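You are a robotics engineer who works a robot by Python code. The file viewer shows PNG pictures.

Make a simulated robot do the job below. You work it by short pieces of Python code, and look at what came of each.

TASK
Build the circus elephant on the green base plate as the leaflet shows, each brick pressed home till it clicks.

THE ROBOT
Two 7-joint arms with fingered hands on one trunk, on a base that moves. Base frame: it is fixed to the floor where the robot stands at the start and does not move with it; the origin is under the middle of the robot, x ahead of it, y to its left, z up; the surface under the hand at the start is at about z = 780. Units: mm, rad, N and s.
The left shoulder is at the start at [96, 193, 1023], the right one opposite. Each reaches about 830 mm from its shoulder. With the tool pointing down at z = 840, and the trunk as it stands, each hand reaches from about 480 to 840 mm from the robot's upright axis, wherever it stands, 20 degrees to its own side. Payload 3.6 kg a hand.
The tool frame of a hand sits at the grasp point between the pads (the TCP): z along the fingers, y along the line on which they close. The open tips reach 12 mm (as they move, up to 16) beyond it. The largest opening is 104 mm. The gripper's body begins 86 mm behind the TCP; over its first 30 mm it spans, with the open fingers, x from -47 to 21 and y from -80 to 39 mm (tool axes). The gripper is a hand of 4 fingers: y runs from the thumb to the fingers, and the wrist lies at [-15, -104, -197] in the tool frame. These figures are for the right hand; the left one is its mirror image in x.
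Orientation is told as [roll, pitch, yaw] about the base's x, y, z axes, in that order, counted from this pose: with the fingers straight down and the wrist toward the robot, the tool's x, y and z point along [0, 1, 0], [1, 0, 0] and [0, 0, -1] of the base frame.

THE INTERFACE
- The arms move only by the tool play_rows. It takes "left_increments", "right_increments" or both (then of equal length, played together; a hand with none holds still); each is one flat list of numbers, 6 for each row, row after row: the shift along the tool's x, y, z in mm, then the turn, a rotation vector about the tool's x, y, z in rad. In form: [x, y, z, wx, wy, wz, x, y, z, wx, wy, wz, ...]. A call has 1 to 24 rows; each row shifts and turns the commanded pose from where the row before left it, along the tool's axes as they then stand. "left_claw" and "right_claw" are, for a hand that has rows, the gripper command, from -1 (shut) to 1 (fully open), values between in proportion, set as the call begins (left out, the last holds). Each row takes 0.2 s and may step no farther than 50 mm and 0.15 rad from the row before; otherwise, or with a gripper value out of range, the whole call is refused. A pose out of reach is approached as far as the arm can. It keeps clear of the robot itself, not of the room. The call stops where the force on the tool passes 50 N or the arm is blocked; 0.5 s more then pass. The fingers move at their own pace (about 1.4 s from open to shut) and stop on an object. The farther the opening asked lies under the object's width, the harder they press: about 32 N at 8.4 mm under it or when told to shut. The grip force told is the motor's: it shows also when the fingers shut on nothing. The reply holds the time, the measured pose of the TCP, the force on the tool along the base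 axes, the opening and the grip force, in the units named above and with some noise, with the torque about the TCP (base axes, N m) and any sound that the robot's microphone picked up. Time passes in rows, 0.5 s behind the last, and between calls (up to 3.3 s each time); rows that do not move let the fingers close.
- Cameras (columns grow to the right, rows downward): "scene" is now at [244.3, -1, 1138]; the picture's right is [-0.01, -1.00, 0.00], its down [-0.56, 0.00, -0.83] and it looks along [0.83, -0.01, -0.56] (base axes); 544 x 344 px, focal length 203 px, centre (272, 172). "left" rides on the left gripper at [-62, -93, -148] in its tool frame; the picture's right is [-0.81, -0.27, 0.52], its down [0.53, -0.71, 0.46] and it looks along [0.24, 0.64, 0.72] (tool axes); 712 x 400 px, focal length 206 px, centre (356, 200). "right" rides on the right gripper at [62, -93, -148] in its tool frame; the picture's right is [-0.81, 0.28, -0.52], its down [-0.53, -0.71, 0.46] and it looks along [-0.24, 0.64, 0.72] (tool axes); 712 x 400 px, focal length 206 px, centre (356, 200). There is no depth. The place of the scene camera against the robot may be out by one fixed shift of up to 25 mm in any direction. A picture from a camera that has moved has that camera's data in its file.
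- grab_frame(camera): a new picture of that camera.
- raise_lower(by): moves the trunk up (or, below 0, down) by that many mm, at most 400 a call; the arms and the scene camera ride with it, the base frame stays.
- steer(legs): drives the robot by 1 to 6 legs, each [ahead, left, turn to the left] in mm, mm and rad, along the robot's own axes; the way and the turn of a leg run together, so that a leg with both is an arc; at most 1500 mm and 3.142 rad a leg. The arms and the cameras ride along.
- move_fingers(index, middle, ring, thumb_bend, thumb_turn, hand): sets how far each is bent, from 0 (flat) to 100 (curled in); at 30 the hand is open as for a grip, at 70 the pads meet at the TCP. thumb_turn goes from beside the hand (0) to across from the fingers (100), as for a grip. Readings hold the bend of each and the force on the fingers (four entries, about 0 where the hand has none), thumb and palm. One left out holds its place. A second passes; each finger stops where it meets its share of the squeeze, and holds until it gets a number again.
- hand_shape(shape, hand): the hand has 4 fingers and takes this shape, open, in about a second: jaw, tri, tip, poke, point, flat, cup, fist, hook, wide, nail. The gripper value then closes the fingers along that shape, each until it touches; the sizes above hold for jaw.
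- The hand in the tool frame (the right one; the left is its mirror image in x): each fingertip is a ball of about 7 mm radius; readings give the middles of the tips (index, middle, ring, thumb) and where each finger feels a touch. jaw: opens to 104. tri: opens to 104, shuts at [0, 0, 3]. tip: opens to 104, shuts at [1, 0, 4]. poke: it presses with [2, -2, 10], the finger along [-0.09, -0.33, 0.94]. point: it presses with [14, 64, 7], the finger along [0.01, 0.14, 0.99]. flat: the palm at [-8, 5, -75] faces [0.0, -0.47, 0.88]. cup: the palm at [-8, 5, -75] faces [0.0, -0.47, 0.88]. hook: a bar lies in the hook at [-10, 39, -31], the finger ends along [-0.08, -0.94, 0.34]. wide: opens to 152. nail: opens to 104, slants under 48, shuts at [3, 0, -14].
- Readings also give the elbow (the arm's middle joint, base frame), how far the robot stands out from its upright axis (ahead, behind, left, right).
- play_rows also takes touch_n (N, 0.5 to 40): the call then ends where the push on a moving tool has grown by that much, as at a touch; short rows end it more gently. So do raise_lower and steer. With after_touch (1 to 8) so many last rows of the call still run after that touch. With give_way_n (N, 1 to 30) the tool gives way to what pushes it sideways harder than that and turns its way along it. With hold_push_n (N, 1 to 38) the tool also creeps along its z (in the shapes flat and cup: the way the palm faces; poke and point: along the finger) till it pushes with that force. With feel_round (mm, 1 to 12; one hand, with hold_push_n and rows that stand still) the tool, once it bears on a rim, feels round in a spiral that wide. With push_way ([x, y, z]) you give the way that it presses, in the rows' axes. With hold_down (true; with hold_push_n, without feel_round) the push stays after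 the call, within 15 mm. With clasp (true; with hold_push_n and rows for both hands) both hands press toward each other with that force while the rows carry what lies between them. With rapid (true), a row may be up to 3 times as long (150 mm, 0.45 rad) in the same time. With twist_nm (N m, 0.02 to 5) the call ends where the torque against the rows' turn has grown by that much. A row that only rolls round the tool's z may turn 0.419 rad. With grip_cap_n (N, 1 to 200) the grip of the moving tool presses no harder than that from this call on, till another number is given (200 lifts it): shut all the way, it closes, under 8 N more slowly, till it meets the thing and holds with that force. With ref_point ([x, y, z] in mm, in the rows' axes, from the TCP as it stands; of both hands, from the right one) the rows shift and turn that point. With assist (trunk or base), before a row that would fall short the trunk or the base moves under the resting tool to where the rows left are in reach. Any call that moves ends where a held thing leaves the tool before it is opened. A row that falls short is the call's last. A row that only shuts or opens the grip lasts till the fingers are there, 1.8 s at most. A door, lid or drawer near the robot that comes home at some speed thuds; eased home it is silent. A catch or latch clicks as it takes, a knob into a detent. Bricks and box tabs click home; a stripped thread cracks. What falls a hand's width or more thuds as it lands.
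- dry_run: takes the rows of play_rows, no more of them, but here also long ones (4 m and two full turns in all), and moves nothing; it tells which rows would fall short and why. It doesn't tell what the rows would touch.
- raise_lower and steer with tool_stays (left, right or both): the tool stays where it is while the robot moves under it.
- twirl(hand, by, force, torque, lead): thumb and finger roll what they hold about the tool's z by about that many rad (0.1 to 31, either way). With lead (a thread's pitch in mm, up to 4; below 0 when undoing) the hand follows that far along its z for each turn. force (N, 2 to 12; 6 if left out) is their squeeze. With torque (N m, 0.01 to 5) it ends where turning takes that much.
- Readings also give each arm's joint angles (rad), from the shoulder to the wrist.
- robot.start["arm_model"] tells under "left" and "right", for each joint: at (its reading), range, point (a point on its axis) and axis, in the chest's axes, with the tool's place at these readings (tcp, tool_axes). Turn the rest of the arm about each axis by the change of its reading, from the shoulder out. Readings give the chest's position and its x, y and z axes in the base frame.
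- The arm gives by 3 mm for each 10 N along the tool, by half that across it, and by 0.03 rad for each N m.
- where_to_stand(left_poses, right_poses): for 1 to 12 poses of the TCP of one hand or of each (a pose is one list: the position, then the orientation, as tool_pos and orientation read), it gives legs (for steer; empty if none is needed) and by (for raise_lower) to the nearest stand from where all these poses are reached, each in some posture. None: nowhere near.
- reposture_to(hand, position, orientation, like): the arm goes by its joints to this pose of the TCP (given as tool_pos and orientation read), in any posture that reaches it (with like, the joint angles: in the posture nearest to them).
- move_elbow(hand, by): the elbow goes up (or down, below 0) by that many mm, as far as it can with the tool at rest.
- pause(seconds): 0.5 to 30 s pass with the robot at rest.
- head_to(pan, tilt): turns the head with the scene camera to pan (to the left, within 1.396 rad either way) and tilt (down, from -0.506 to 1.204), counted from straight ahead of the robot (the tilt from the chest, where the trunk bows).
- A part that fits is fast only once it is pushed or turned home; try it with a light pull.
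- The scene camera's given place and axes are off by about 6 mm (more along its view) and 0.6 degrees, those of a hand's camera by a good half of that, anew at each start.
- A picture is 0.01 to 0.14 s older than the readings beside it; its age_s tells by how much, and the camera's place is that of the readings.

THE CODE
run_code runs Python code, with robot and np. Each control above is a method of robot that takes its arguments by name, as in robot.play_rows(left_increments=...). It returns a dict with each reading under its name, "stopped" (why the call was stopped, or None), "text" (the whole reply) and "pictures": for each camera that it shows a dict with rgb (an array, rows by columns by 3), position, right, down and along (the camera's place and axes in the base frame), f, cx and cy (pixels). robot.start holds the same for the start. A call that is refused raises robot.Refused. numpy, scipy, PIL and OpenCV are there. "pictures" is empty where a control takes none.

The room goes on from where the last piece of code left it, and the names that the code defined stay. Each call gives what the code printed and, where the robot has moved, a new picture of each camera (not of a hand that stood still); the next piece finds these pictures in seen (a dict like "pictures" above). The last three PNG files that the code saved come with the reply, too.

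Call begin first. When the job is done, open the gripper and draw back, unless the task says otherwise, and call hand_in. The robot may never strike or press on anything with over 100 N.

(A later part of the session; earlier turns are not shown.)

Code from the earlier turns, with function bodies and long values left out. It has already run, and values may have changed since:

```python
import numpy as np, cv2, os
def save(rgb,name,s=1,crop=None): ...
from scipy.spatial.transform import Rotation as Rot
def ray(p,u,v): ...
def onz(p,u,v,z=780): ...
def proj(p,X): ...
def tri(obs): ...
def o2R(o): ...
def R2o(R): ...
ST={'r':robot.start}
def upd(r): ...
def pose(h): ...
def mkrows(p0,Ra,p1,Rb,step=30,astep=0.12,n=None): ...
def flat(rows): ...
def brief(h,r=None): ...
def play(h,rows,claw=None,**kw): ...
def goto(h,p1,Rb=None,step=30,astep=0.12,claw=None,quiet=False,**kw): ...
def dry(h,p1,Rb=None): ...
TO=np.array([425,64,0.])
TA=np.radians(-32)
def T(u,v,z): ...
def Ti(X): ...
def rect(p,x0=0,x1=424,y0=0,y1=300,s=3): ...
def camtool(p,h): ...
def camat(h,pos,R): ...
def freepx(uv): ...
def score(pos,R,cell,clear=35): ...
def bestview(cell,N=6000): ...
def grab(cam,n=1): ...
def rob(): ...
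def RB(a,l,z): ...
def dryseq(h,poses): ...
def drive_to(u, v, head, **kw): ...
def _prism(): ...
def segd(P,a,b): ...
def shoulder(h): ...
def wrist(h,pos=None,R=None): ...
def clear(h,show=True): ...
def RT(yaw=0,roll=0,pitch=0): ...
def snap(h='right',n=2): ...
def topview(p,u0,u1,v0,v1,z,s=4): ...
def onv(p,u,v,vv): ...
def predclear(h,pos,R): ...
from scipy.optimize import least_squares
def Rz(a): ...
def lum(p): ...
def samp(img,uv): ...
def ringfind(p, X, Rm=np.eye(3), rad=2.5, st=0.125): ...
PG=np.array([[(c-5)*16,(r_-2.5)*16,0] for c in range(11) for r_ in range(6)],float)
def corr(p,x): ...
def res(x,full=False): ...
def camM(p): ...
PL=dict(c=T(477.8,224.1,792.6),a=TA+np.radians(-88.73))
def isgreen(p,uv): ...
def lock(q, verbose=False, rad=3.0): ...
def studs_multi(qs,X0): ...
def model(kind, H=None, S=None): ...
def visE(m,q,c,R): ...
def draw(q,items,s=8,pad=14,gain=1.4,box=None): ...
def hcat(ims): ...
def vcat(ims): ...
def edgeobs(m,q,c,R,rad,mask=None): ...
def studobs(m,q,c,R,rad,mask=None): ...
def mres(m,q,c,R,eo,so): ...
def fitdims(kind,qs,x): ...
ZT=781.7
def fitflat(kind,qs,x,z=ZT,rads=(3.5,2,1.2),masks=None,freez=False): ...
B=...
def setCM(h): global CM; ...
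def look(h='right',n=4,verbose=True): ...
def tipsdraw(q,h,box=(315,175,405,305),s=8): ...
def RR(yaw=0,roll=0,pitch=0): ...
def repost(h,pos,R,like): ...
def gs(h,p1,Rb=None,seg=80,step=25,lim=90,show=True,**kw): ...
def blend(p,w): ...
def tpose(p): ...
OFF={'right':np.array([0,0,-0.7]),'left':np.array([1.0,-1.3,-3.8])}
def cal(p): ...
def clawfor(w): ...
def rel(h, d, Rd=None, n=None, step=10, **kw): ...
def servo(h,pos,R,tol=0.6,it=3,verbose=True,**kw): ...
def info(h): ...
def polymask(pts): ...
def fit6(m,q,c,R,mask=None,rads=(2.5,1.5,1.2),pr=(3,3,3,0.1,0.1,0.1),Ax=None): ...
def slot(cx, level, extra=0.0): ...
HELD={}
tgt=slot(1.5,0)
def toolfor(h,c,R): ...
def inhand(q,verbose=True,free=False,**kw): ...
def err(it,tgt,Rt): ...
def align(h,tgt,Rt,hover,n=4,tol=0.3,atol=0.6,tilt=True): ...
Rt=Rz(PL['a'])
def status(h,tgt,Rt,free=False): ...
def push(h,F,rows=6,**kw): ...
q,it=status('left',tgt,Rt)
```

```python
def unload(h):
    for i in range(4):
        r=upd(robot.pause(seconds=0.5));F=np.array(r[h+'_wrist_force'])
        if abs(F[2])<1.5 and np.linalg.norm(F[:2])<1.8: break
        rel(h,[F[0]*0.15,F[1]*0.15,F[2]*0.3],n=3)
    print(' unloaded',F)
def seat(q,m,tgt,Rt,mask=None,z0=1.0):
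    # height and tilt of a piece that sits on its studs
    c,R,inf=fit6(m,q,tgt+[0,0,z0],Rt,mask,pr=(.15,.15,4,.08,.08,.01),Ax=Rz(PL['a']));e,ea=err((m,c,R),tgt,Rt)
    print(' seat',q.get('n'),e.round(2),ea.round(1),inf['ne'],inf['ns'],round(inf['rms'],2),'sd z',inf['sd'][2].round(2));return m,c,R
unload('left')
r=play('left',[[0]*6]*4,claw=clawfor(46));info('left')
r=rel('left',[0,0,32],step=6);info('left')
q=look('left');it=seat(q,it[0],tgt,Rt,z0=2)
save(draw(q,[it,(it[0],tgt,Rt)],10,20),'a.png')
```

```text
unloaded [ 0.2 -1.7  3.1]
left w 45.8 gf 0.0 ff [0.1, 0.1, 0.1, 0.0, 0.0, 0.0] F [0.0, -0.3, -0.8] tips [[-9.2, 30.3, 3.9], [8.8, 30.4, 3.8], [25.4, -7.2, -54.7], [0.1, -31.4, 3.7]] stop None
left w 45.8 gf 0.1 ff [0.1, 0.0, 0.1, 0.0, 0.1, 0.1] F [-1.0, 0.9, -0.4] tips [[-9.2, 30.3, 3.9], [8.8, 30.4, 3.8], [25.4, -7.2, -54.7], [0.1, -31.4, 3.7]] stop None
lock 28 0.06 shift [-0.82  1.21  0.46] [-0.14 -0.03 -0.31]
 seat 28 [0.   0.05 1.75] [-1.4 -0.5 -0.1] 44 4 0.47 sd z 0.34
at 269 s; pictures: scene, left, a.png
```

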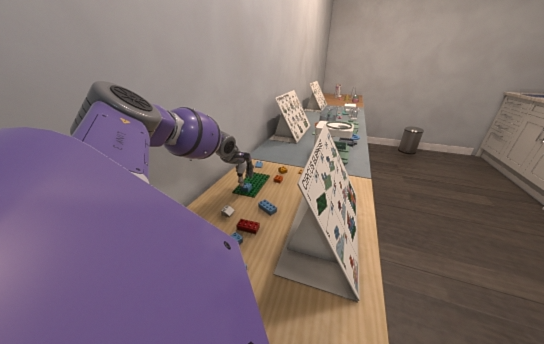

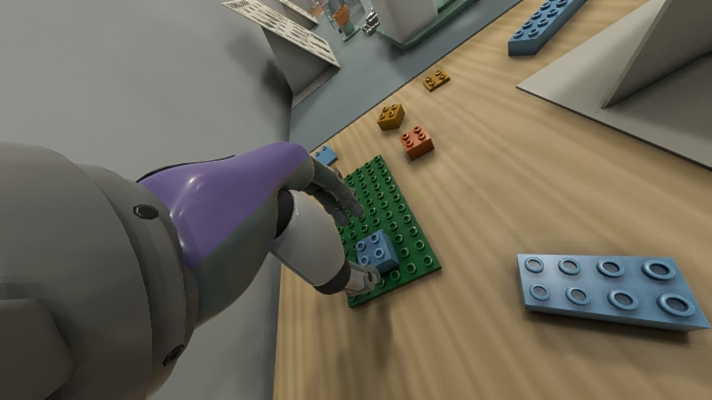

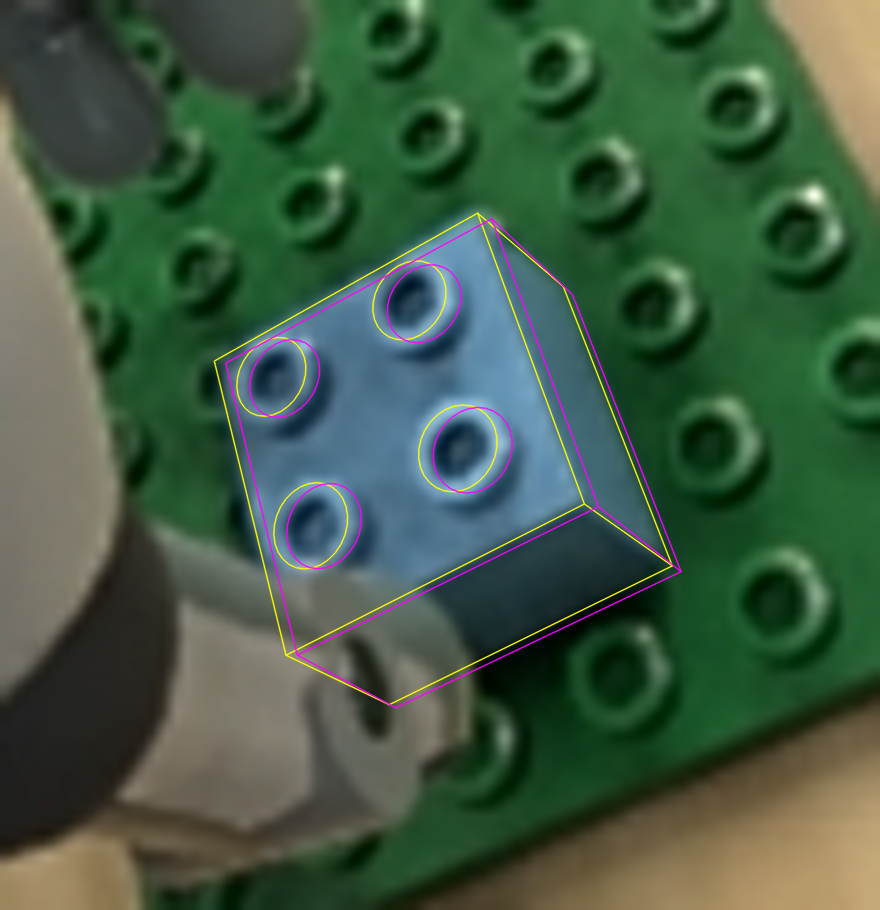

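```python
r=play('left',[[0]*6]*6,claw=-1);info('left')
q=servo('left',tgt+[0,0,42],RT(PL['a']-TA))
r=rel('left',[0,0,-12],n=12,touch_n=3);info('left');print(Ti(tpose(look('left'))[0]))
r=push('left',20,rows=8)
q=look('left');print(Ti(tpose(q)[0]));save(draw(q,[(it[0],tgt,Rt)],10,20),'a.png')
```

```text
left w 0.0 gf 31.9 ff [0.0, 0.1, 0.1, 0.1, 0.1, 0.1] F [-0.1, 0.4, -0.4] tips [[-8.7, 3.3, 4.3], [8.0, 0.4, 2.3], [24.7, -4.6, -64.1], [-0.4, -0.3, 1.2]] stop None
 servo 31 [-1.32  0.2  -5.04] 4.63
 servo 30 [-0.35  0.24 -0.87] 0.11
 servo 27 [-0.34  0.3   0.28] 0.14
left w 0.0 gf 32.1 ff [0.0, 0.1, 0.0, 0.0, 0.1, 0.0] F [0.2, 1.1, 0.8] tips [[-9.0, 2.3, 4.1], [9.6, -0.7, 2.8], [25.0, -4.0, -64.8], [0.0, 0.7, 0.8]] stop stopped in row 8 (left hand): the force on the tool changed by as much as was asked; the commanded pose now lies on the row's line, as far along as the tool got
   > stopped in row 8 (left hand): the force on the tool changed by as much as was asked; the commanded pose now lies on the row's line, as far along as the tool got
lock 27 0.06 shift [0.03 0.75 0.01] [-0.   -0.05 -0.29]
[476.67 279.78 824.83]
left w 0.0 gf 32.5 ff [37.2, 0.1, 0.1, 0.0, 0.0, 0.0] F [-2.5, 2.1, 19.6] tips [[-7.8, 2.1, 3.1], [9.6, -0.7, 2.8], [25.0, -4.0, -64.8], [0.4, 0.1, 1.8]] stop None
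   > left_touch: [[-5.5, 2.1, 6.1], -, -, -]
   > heard: click
lock 29 0.05 shift [0.88 0.8  0.81] [-0.   -0.11 -0.39]
[475.88 278.12 822.44]
at 287 s; pictures: scene, left, a.png
```

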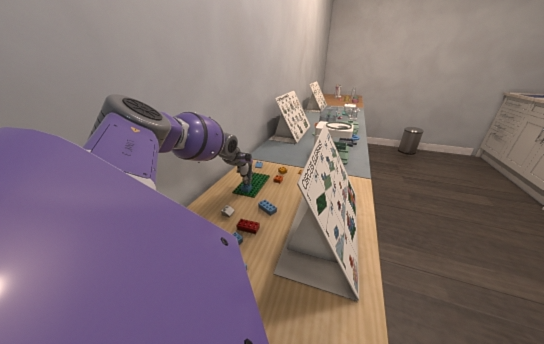

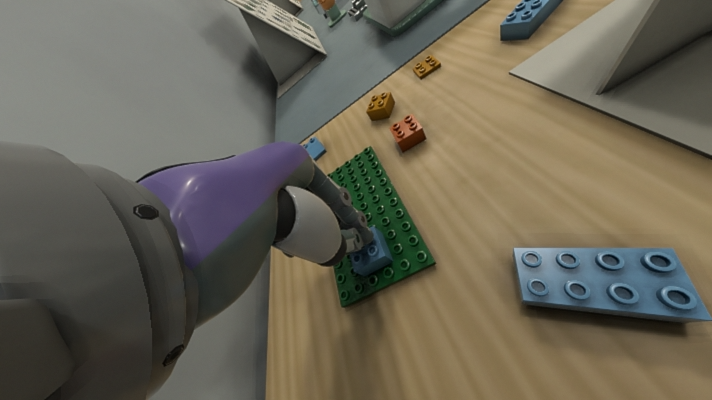

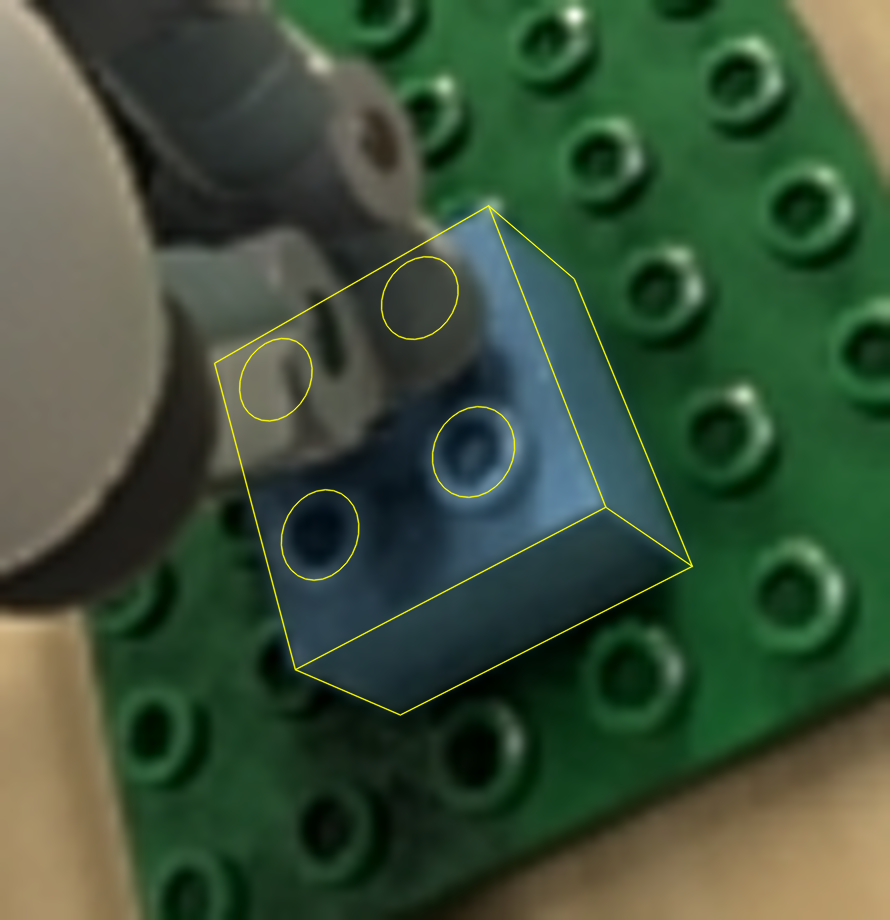

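```python
r=rel('left',[0,0,30],step=6);r=play('left',[[0]*6]*5,claw=clawfor(43))
q=look('left');it=seat(q,it[0],tgt,Rt,z0=0)
BUILT=[(it[0],(1.5,0,0.0),0.0)]
def hover(h,name,yaw,gz=18.0,w=44,off=(0,0),up=27,R=None,refit=True):
    kind,x=B[name];R=RT(yaw) if R is None else R
    g=lambda x:T(x[0],x[1],ZT+gz)+Rz(TA+x[2])@np.array([off[0],off[1],0])
    r=gs(h,g(x)+OFF[h]+[0,0,up+8],R,claw=clawfor(w));a0=x[2]
    for i in range(3):
        q=look(h,4,False);tp,tR=tpose(q)
        if refit or i==0: x4,it=fitflat(kind,[q],x,masks=[OMASK[h]]);x=x4[:3]
        Rg=Rz(x[2]-a0)@R;d=g(x)+[0,0,up]-tp;ang=Rot.from_matrix(Rg@tR.T).magnitude()
        print(' hover',q.get('n'),x[:2].round(1),round(np.degrees(x[2]),1),(Rz(-TA)@d).round(1),round(np.degrees(ang),1))
        if (np.abs(d).max()<0.7 and ang<0.012) or i==2: break
        r=rel(h,d,Rg@tR.T,step=6)
    B[name]=(kind,x);return q,it,g(x)-tp
OMASK={'left':polymask([(260,150),(300,180),(335,215),(346,258),(375,262),(383,280),(372,295),(320,298),(260,260)])}
r=gs('left',T(440,400,860),RT(-1.7))
q,it,dn=hover('left','b2',B['b2'][1][2]-np.pi/2,w=43)
print(ST['r']['left_joint angles']);save(draw(q,[it],8,35),'a.png')
```

```text
lock 27 0.04 shift [-0.36  0.64  1.2 ] [-0.06 -0.07 -0.27]
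 seat 27 [-0.03  0.08  0.55] [ 0.2 -0.5  0.1] 47 4 0.6 sd z 0.41
sh [ 264.  873. 1092.] el [ 506.  730. 1227.] wr [ 470.  499. 1056.] tcp [441.4 398.1 858.6] {'leaf': [286, 247, 188, 168], 'mix': [916, 646, 534, 623]}
sh [ 264.  873. 1092.] el [ 539.  809. 1228.] wr [ 437.  616. 1032.] tcp [388.5 524.9 834.3] {'leaf': [298, 217, 130, 151], 'mix': [987, 748, 651, 752]}
lock failed 0
 hover None [390.4 525.8] -19.4 [ 2.8  1.2 -9.3] 0.7
lock failed 0
 hover None [390.5 525.7] -19.8 [-0.3  0.1  1. ] 0.1
lock failed 0
 hover None [390.5 526.4] -19.5 [-0.1 -0.4  0.6] 0.3
[1.511, 2.396, -1.703, 2.231, 0.935, -0.272, 0.897]
at 300 s; pictures: scene, left, a.png
```

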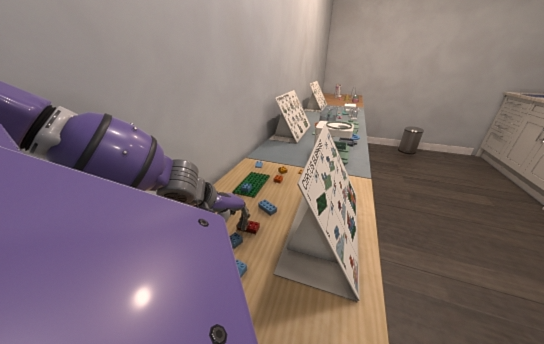

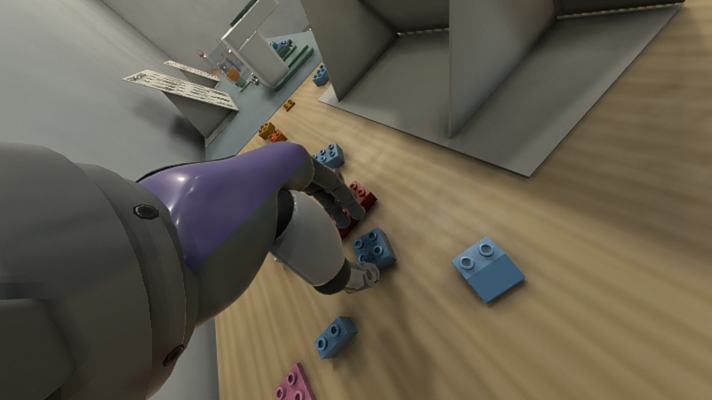

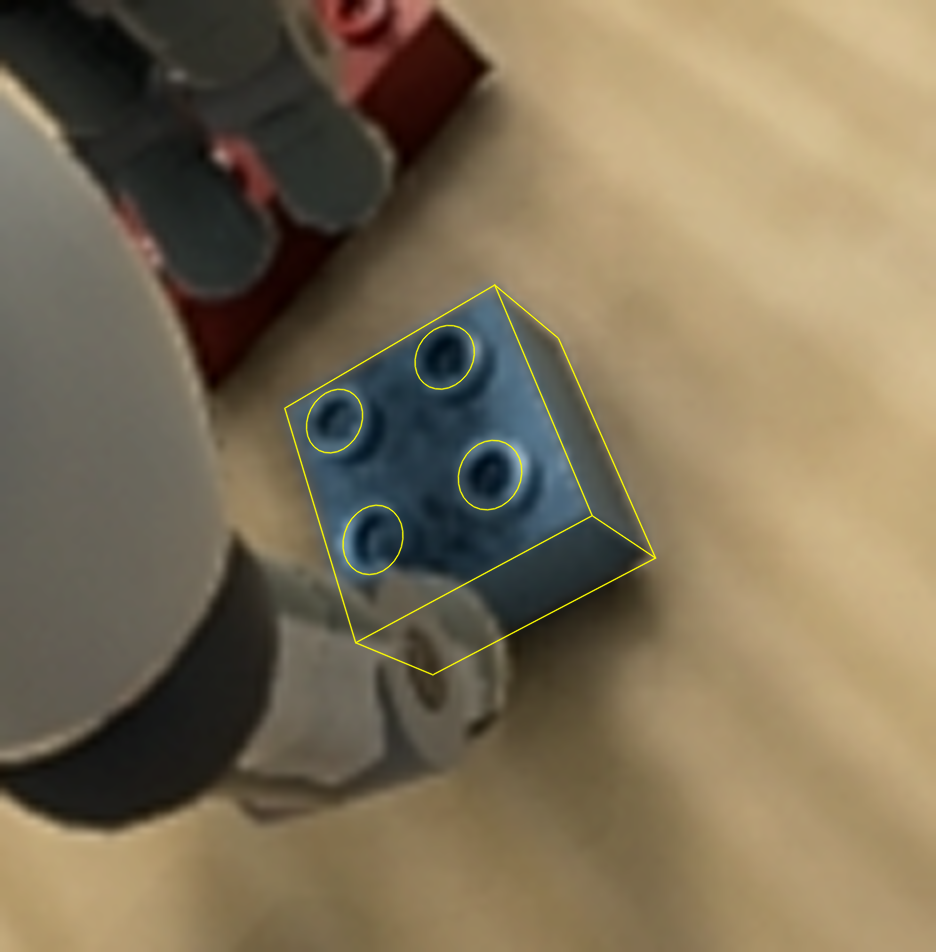

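```python
def grasp(h,name,dn,cap=25,lift=40,w=0,mask=None):
    kind,x=B[name];m=model(kind)
    r=rel(h,dn,step=3,touch_n=2.5)
    if r['stopped']: info(h);print('touched early',Ti(pose(h)[0]-OFF[h]));return None
    r=play(h,[[0]*6]*6,claw=clawfor(w),grip_cap_n=cap);info(h)
    return settle(h,name,lift,mask)
def settle(h,name,lift=40,mask=None):
    kind,x=B[name];m=model(kind)
    q=look(h,4,False);tp,tR=tpose(q)
    HELD[h]=dict(m=m,c=tR.T@(T(x[0],x[1],ZT)-tp),R=tR.T@Rz(TA+x[2]),name=name);HELD[h]['z']=HELD[h]['c'][2];print(' expect',HELD[h]['c'].round(2))
    if mask is not None: HELD[h]['mask']=mask
    it=inhand(q);a=draw(q,[it],9,12)
    r=rel(h,[0,0,lift],step=6);q=look(h,4,False);keep=dict(HELD[h]);inhand(q,free=True);HELD[h]=keep;it=inhand(q)
    save(hcat([a,draw(q,[it],9,12)]),'a.png');print(ST['r'][h+'_width'],ST['r'][h+'_finger forces']);return q
q=grasp('left','b2',dn)
```

```text
left w 21.9 gf 24.9 ff [12.5, 11.2, 0.0, 0.1, 23.6, 0.0] F [-0.5, -0.9, 1.6] tips [[-10.2, 17.7, 4.6], [9.2, 19.2, 4.1], [24.4, -6.0, -63.1], [0.4, -21.5, 2.4]] stop None
   > left_touch: [[-8.8, 14.1, 4.2], [8.8, 15.3, 4.3], -, [0.0, -17.0, 3.5]]
lock failed 0
 expect [-0.43 -0.13 18.62]
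 inhand [ 0.22 -1.46 18.63] rpy [-0.  -1.  66.5] 30 2 0.61 [0.19 0.36 0.15] [0.8 0.5 0.5]
lock failed 0
 inhand [ 0.67  0.04 20.45] rpy [-0.7 -0.2 69. ] 29 2 0.54 [0.39 0.84 1.22] [0.8 0.6 0.6]
 inhand [ 0.25 -1.11 18.64] rpy [-0.6 -0.8 69.6] 26 2 0.57 [0.22 0.34 0.15] [0.8 0.6 0.5]
22.6 [13.3, 10.7, 0.0, 0.0, 24.0, 0.0]
at 307 s; pictures: scene, left, a.png
```

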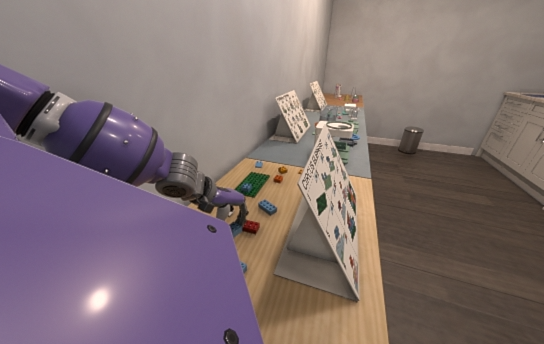

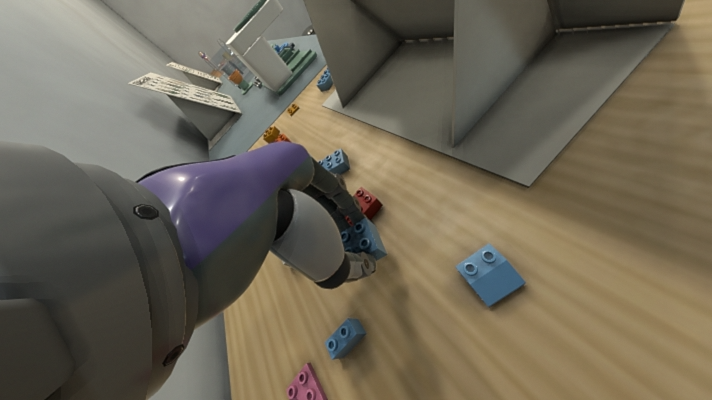

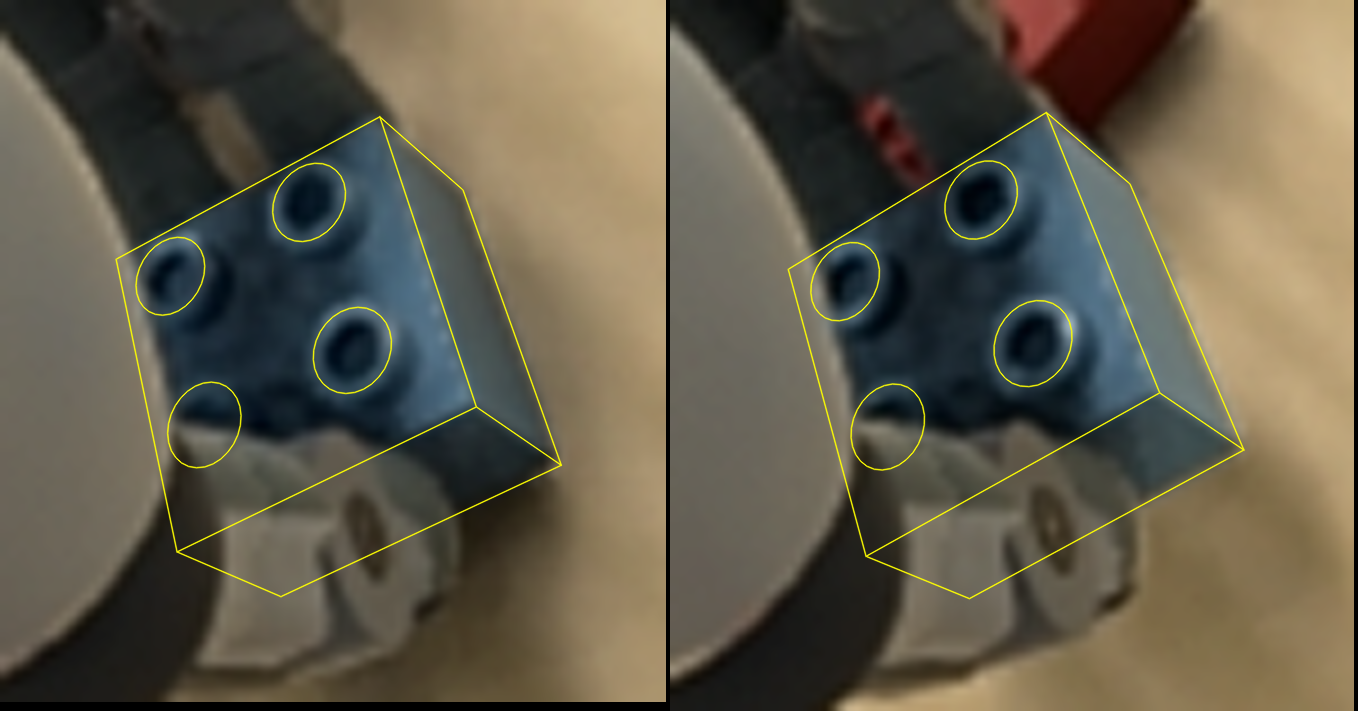

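```python
r=gs('left',T(420,420,860),RT(-1.7))
r=gs('left',T(470,290,865),RT(-1.55))
r=drive_to(245,1048,rob()[1],tool_stays='left');clear('left');print('cut short' in r['text'])
tgt=slot(5.5,0)
def nearR(h,R,sym=4,pref=None):
    # the turn of the piece (among its symmetric ones) that keeps the hand's yaw nearest to pref
    H=HELD[h];pref=pose(h)[1] if pref is None else pref
    c=[Rz(k*2*np.pi/sym)@R for k in range(sym)]
    return min(c,key=lambda Rk:Rot.from_matrix(Rk@H['R'].T@pref.T).magnitude())
Rt=nearR('left',Rz(PL['a']))
pos,Rtool=toolfor('left',tgt+[0,0,32],Rt);print(Ti(pos),R2o(Rz(-TA)@Rtool),predclear('left',pos-[0,0,32],Rtool))
r=gs('left',pos+OFF['left'],Rtool)
q,it=align('left',tgt,Rt,8.0)
save(draw(q,[it,(it[0],tgt,Rt)],10,20),'a.png')
```

```text
sh [ 264.  873. 1092.] el [ 503.  736. 1242.] wr [ 449.  520. 1054.] tcp [420.3 419.7 857.1] {'leaf': [289, 226, 168, 147], 'mix': [926, 662, 550, 642]}
sh [ 264.  873. 1092.] el [ 494.  669. 1157.] wr [ 483.  395. 1064.] tcp [470.4 290.3 867.2] {'leaf': [257, 260, 218, 181], 'mix': [836, 555, 440, 513]}
robot [ 244.   1052.18    0.  ] -2.4224946393618145 None [377.0, 280.0, 771.0, 483.0]
sh [ 309.  848. 1091.] el [ 535.  653. 1186.] wr [ 482.  397. 1064.] tcp [469.6 291.5 867.1] {'leaf': [270, 259, 217, 180], 'mix': [840, 556, 441, 515]}
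False
[478.02 214.83 838.63] [-0.02  0.01 -1.56] {'el': array([ 479.,  586., 1111.]), 'D': 569, 'leaf': [224, 262, 209, 202], 'mix': [742, 475]}
sh [ 310.  849. 1091.] el [ 499.  600. 1090.] wr [ 498.  314. 1034.] tcp [481.2 213.1 835.5] {'leaf': [236, 275, 218, 198], 'mix': [756, 480, 381, 436]}
 align 31 [ 1.32  2.25 30.52] [-0.5  0.7 -2.5] [-0.1 -1.  18.6]
 align 27 [-0.29 -1.08  7.9 ] [-0.2  0.1 -0.1] [-0.1 -1.1 18.6]
 align 25 [-0.19 -1.09  7.97] [-0.2  0.1 -0.1] [-0.  -1.1 18.6]
 align 29 [0.63 0.65 7.92] [ 0.7 -0.3 -0.2] [-0.  -1.  18.6]
 align 28 [0.47 0.08 7.86] [-0.   0.1  0.2] [-0.1 -1.  18.6]
at 319 s; pictures: scene, right, left, a.png
```

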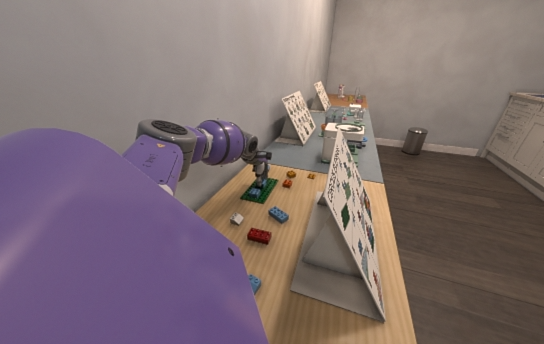

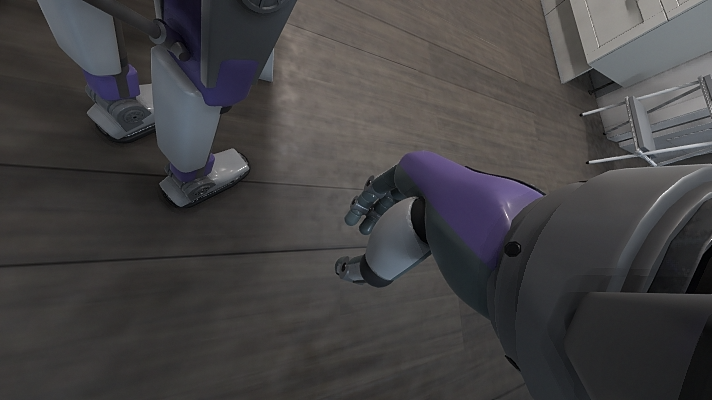

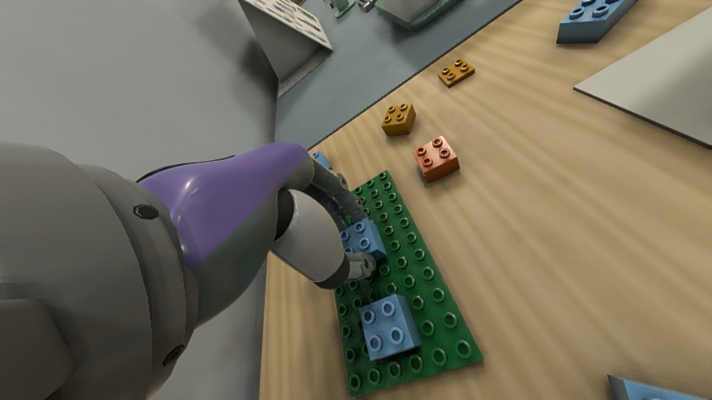

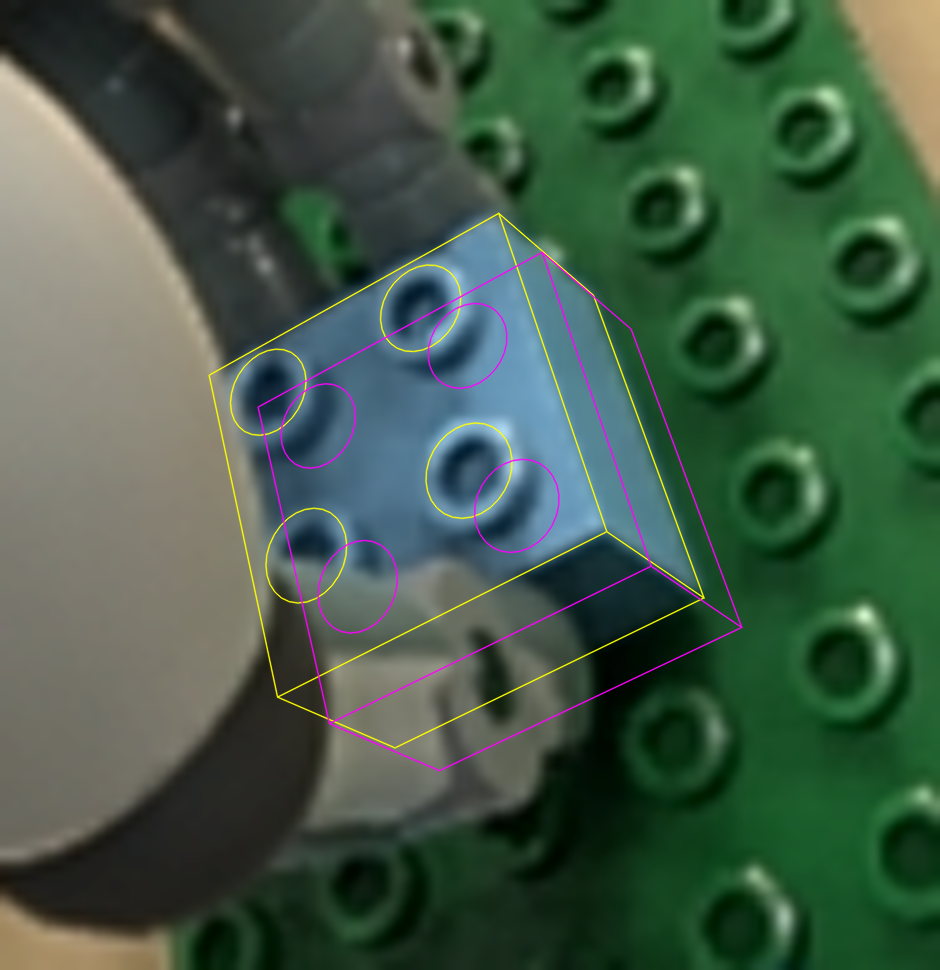

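```python
r=rel('left',[0,0,-8],n=16,touch_n=3);print(r['stopped'])
q,it=status('left',tgt,Rt)
e,ea=err(it,tgt,Rt)
if np.abs(e[:2]).max()<1.0:
    r=push('left',18,rows=8)
    q,it=status('left',tgt,Rt)
save(draw(q,[it,(it[0],tgt,Rt)],10,20),'a.png')
```

```text
stopped in row 13 (left hand): the force on the tool changed by as much as was asked; the commanded pose now lies on the row's line, as far along as the tool got
 at 27 [-0.7   0.58  3.87] [1.2 0.3 2.4] inhand [ 0.6 -1.1 18.6] F [0.0, 0.0, 1.0] tcp [478.1 215.9 810.5]
left w 22.3 gf 25.5 ff [12.7, 13.5, 0.0, 0.0, 26.9, 0.1] F [-0.1, 0.3, 18.8] tips [[-8.3, 17.9, 3.7], [8.7, 18.7, 2.5], [24.3, -4.3, -65.7], [1.1, -21.7, 2.7]] stop None
   > left_touch: [[-7.9, 13.4, 3.8], [8.8, 15.0, 3.2], -, [0.9, -16.6, 2.6]]
 at 26 [0.85 1.69 2.54] [ 0.6 -0.3 -1.2] inhand [ 1.7 -0.4 18.6] F [0.4, 0.8, 19.0] tcp [478.3 215.1 809.2]
at 325 s; pictures: scene, left, a.png
```

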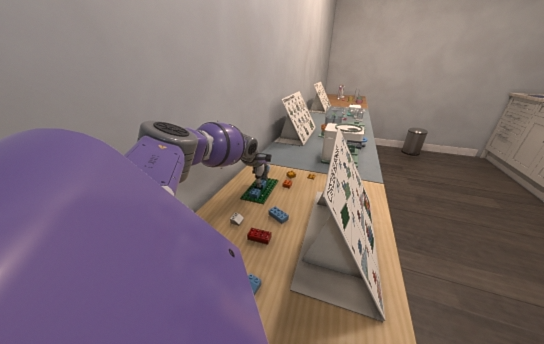

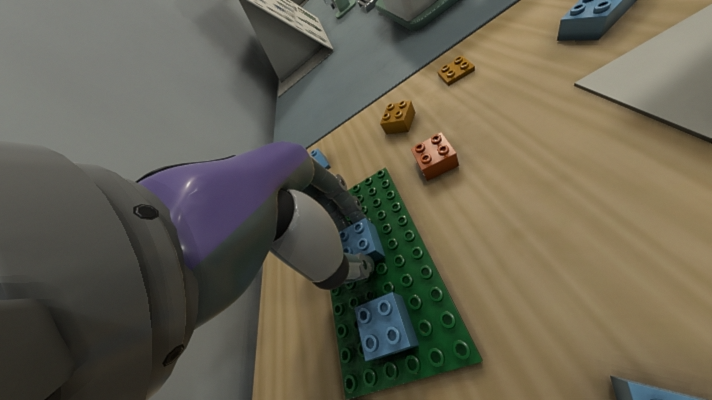

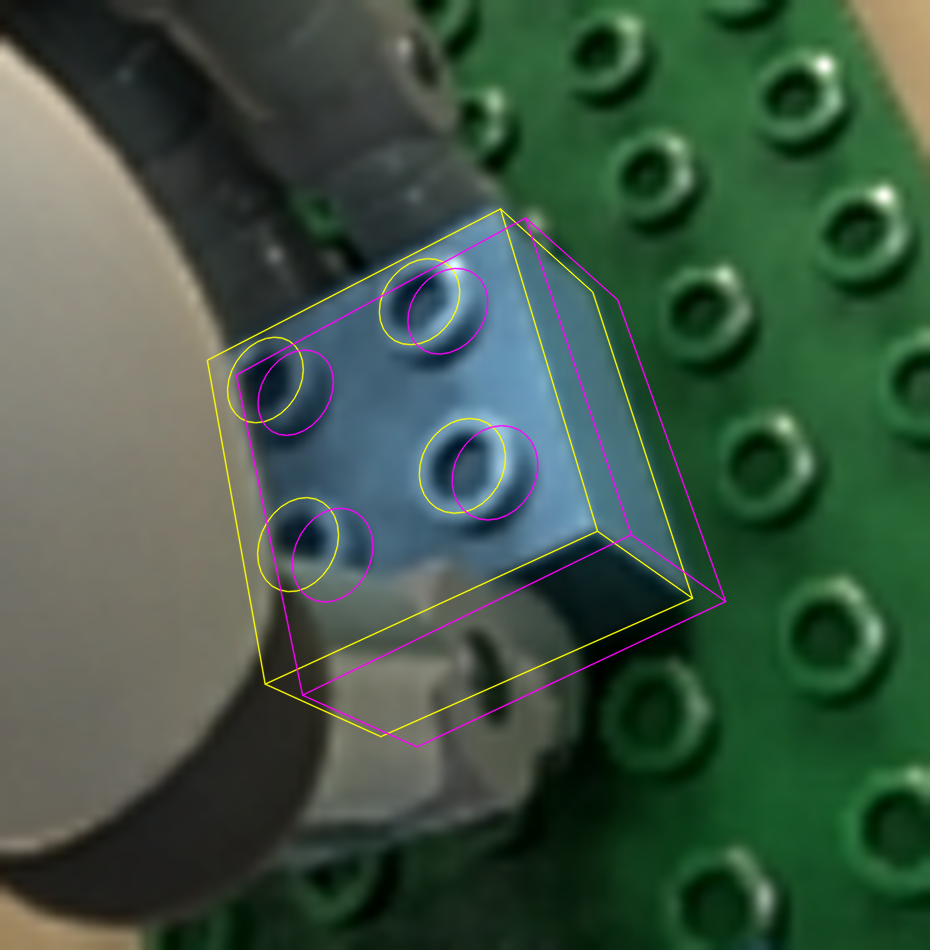

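```python
r=rel('left',[0,0,8.5],n=5);info('left')
q,it=align('left',tgt,Rt,5.5,n=3,tol=0.4,atol=1.0)
r=rel('left',[0,0,-6],n=12,touch_n=2.5);print(r['stopped'])
q,it=status('left',tgt,Rt)
r=push('left',18,rows=6,feel_round=2)
q,it=status('left',tgt,Rt)
save(draw(q,[it,(it[0],tgt,Rt)],10,20),'a.png')
```

```text
left w 21.7 gf 24.6 ff [12.6, 12.3, 0.1, 0.0, 24.7, 0.0] F [0.3, -0.2, 0.0] tips [[-8.3, 17.9, 3.7], [8.6, 19.0, 4.3], [24.3, -4.3, -65.7], [1.1, -21.7, 2.7]] stop None
   > left_touch: [[-7.7, 14.1, 3.2], [8.8, 14.4, 4.1], -, [1.5, -17.1, 3.3]]
   > heard: click
 align 28 [ 0.37  0.57 -0.46] [ 0.8  0.  -0.4] [ 1.2 -1.2 18.6]
 align 28 [ 0.26  0.49 -0.43] [ 0.5  0.2 -0.1] [ 1.2 -1.3 18.6]
 align 15 [-1.1  -1.28 10.77] [-0.2  0.6  0.1] [ 1.2 -1.4 18.6]
 align 11 [-1.52 -0.08  9.58] [ 0.1  0.4 -1.6] [ 1.4 -1.3 18.6]
None
 at 26 [ 0.42  0.54 -0.47] [ 0.5 -0.3 -0.2] inhand [ 1.6 -1.2 18.6] F [0.1, 0.5, -0.9] tcp [477.4 214.8 806.2]
left w 21.5 gf 24.9 ff [12.7, 12.6, 0.1, 0.0, 24.9, 0.1] F [0.0, -0.7, 5.3] tips [[-8.3, 17.9, 3.7], [7.7, 19.2, 3.5], [24.3, -4.3, -65.7], [0.1, -21.7, 2.9]] stop None
   > left_touch: [[-7.9, 14.2, 3.6], [8.4, 16.0, 2.9], -, [-0.1, -17.5, 2.7]]
   > the left tool went since the first touch: [0.4, -0.9, -0.2]
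 at 28 [ 1.    0.64 -0.98] [ 0.6 -0.9 -0.4] inhand [ 1.  -1.  18.6] F [0.0, 0.2, 5.7] tcp [478.2 214.5 805.7]
at 351 s; pictures: scene, left, a.png
```

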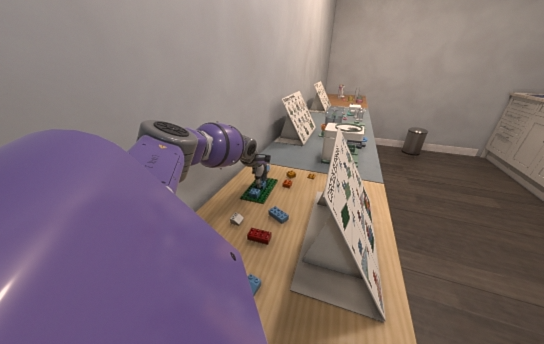

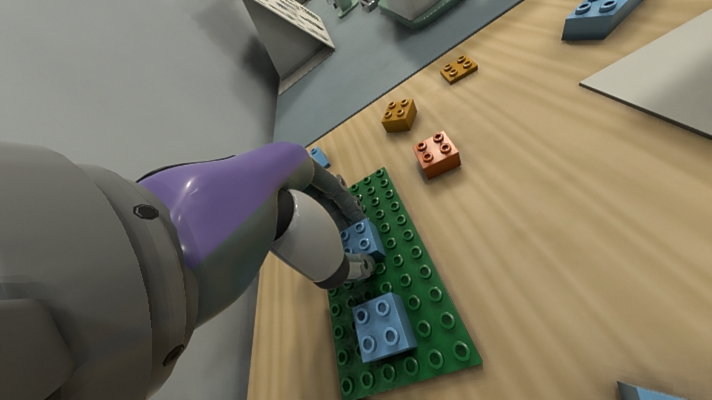

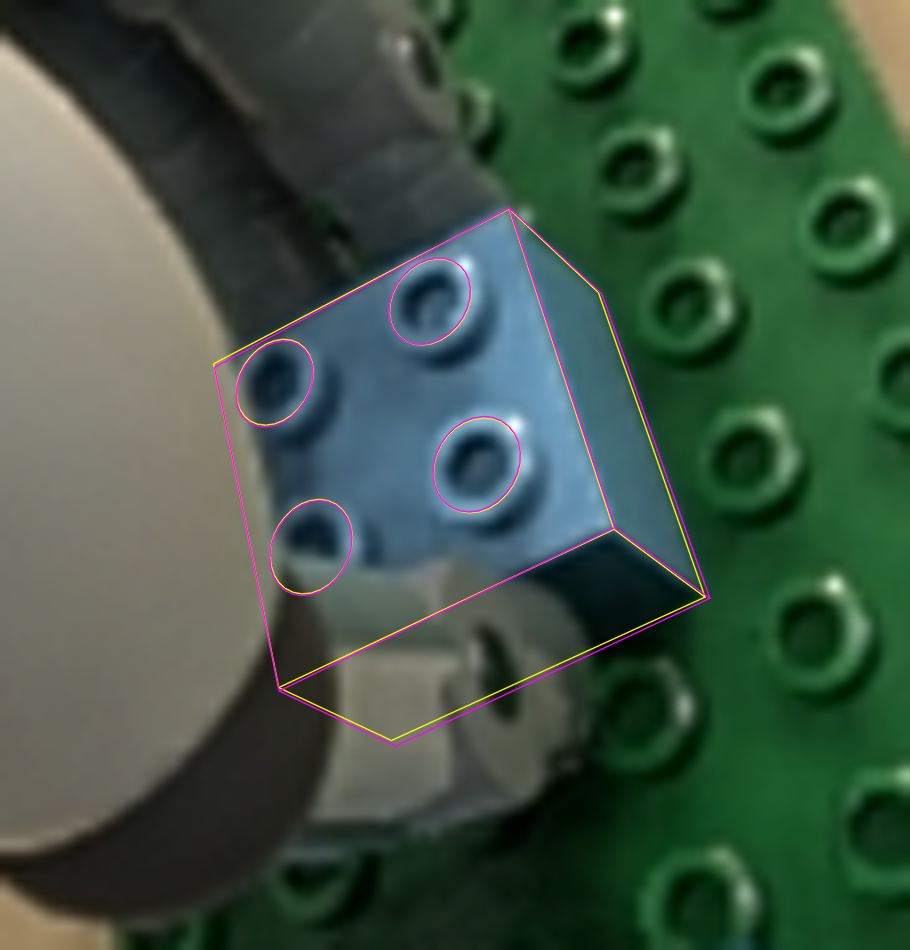

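```python
def heard(r): return [l for l in r['text'].split('\n') if 'heard' in l]
unload('left')
r=play('left',[[0]*6]*4,claw=clawfor(46));print(heard(r))
r=rel('left',[0,0,40],step=6)
def replate(h,n=1):
    # re-measure the plate on the table with the calibrated camera
    q=cal(snap(h,4));
    for rad in(5,2,1.2):
        Rp=Rz(PL['a']);ks=[];Y=[]
        for k,g in enumerate(PG):
            X=PL['c']+Rp@g
            if not isgreen(q,proj(q,X)[0]): continue
            y,s=ringfind(q,X,Rp,rad)
            if s>0.05: ks.append(k);Y.append(y)
        Y=np.array(Y);s=least_squares(lambda x:((np.r_[x[:2],0]+PG[ks]@Rz(x[2]).T)-Y)[:,:2].ravel(),np.r_[PL['c'][:2],PL['a']],loss='cauchy',f_scale=0.4)
        PL['c']=np.r_[s.x[:2],PL['c'][2]];PL['a']=s.x[2]
    print('plate',len(ks),Ti(PL['c']).round(2),np.degrees(PL['a']-TA).round(2));return q
PL0=dict(PL)
r=gs('left',T(510,250,860),RT(-1.45))
q=replate('left');q=lock(q,True)
its=[seat(q,model((2,2,'H')),slot(c,0),Rz(PL['a']),z0=0) for c in(1.5,5.5)]
for k in('orange','yb','b24'): print(k,fitflat(B[k][0],[q],B[k][1])[0],B[k][1])
save(draw(q,its,7,40),'a.png')
```

```text
unloaded [-0.3  0.6  0.4]
[]
sh [ 311.  848. 1090.] el [ 529.  629. 1152.] wr [ 514.  354. 1057.] tcp [510.2 248.6 860.3] {'leaf': [260, 291, 253, 213], 'mix': [806, 526, 420, 473]}
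plate 28 [479.52 223.26 792.6 ] -87.81
lock 28 0.08 shift [0.32 0.36 0.08] [ 0.08 -0.01 -0.03]
 seat 28 [-0.07  0.01  0.58] [ 0.2 -0.  -0. ] 31 4 0.43 sd z 0.63
 seat 28 [-0.    0.03  0.65] [ 0.4 -0.6  0.1] 27 4 0.46 sd z 0.49
orange [385.26 160.09  -0.05 781.7 ] [384.91 160.9   -0.07]
yb [392.24  75.72   0.9  781.7 ] [391.92  76.18   0.9 ]
b24 [356.26 355.44  -0.47 781.7 ] [357.11 355.38  -0.47]
at 359 s; pictures: scene, left, a.png
```

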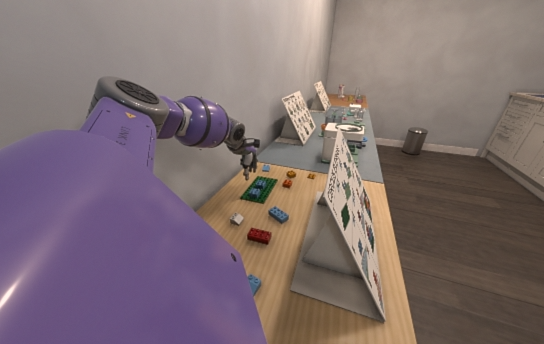

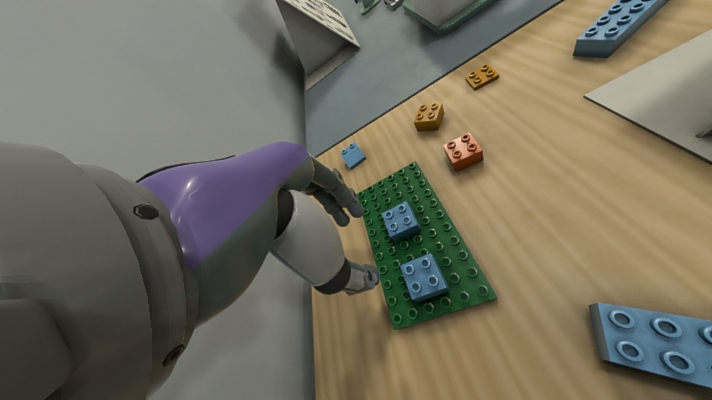

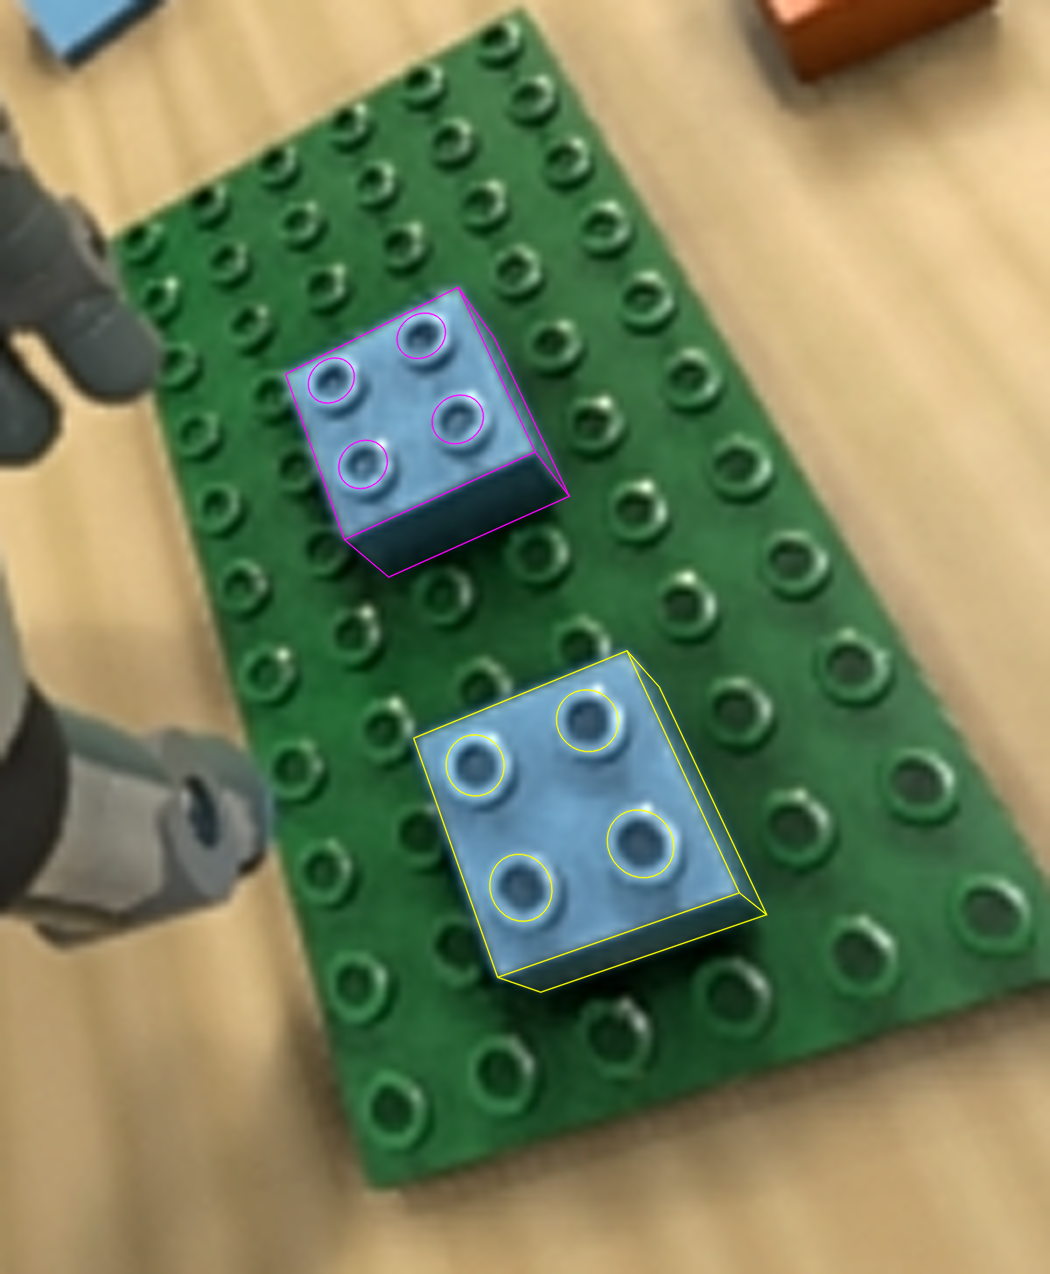

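```python
def putdown(h,u,v,a,w=46,up=40,hov=25):
    H=HELD[h];Rt=Rz(TA+a);pos,Rtool=toolfor(h,T(u,v,ZT),Rt)
    r=gs(h,pos+OFF[h]+[0,0,hov+12],Rtool)
    r=gs(h,pos+OFF[h]+[0,0,10],Rtool,show=False,step=8)
    r=rel(h,[0,0,-16],n=16,touch_n=2.5);print(' down',Ti(pose(h)[0]-OFF[h]-pos+TO).round(1),r['stopped'] is not None)
    if not r['stopped']: raise RuntimeError('no touch')
    r=play(h,[[0]*6]*5,claw=clawfor(w));r=rel(h,[0,0,up],step=6);print(heard(r),r[h+'_wrist_force'])
    q=look(h,4,False);kind=B[H['name']][0];x,it=fitflat(kind,[q],[u,v,a],masks=[OMASK[h]],rads=(5,3,1.5,1.2));B[H['name']]=(kind,x[:3]);print(H['name'],x[:2].round(1),np.degrees(x[2]).round(1))
    del HELD[h];return q,it
r=gs('left',T(420,330,860),RT(-1.75))
q,it,dn=hover('left','b24',B['b24'][1][2]-np.pi/2,gz=16,w=46)
save(draw(q,[it],6,25),'b.png')
q=grasp('left','b24',dn,cap=18,lift=30)
```

```text
sh [ 310.  849. 1090.] el [ 531.  665. 1212.] wr [ 452.  431. 1058.] tcp [419.8 330.7 861.1] {'leaf': [274, 229, 170, 150], 'mix': [859, 578, 464, 558]}
sh [ 311.  849. 1090.] el [ 532.  654. 1192.] wr [ 420.  443. 1027.] tcp [358.6 357.1 830.5] {'leaf': [270, 198, 102, 129], 'mix': [842, 576, 484, 587]}
lock failed 5
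 hover None [358.4 356.6] -27.0 [ 0.7 -0.7 -7.9] 0.4
lock failed 5
 hover None [358.  356.7] -26.8 [-0.7  0.6  0.7] 0.2
lock failed 5
 hover None [357.4 356.3] -26.8 [ 0.6 -0.2 -0.7] 0.2
left w 25.0 gf 17.7 ff [8.9, 8.7, 0.0, 0.1, 17.5, 0.1] F [0.2, 0.1, 0.4] tips [[-7.7, 19.4, 4.0], [9.0, 19.0, 4.3], [25.6, -5.5, -64.6], [-0.8, -22.0, 3.2]] stop None
   > left_touch: [[-7.7, 14.6, 3.9], [8.8, 15.3, 3.3], -, [-1.4, -16.7, 2.6]]
 expect [-0.87 -1.28 14.36]
 inhand [-0.04 -1.33 14.4 ] rpy [-0.  -0.2 62.6] 41 4 0.55 [0.2  0.28 0.15] [0.6 0.4 0.3]
 inhand [ 0.71 -0.07 16.32] rpy [-0.2 -0.1 61.3] 42 4 0.55 [0.22 0.49 0.73] [0.5 0.5 0.3]
 inhand [ 0.39 -1.2  14.41] rpy [-0.2 -0.6 61.7] 41 4 0.77 [0.18 0.26 0.15] [0.6 0.4 0.3]
25.2 [8.3, 9.0, 0.0, 0.0, 17.3, 0.0]
at 373 s; pictures: scene, left, b.png, a.png
```

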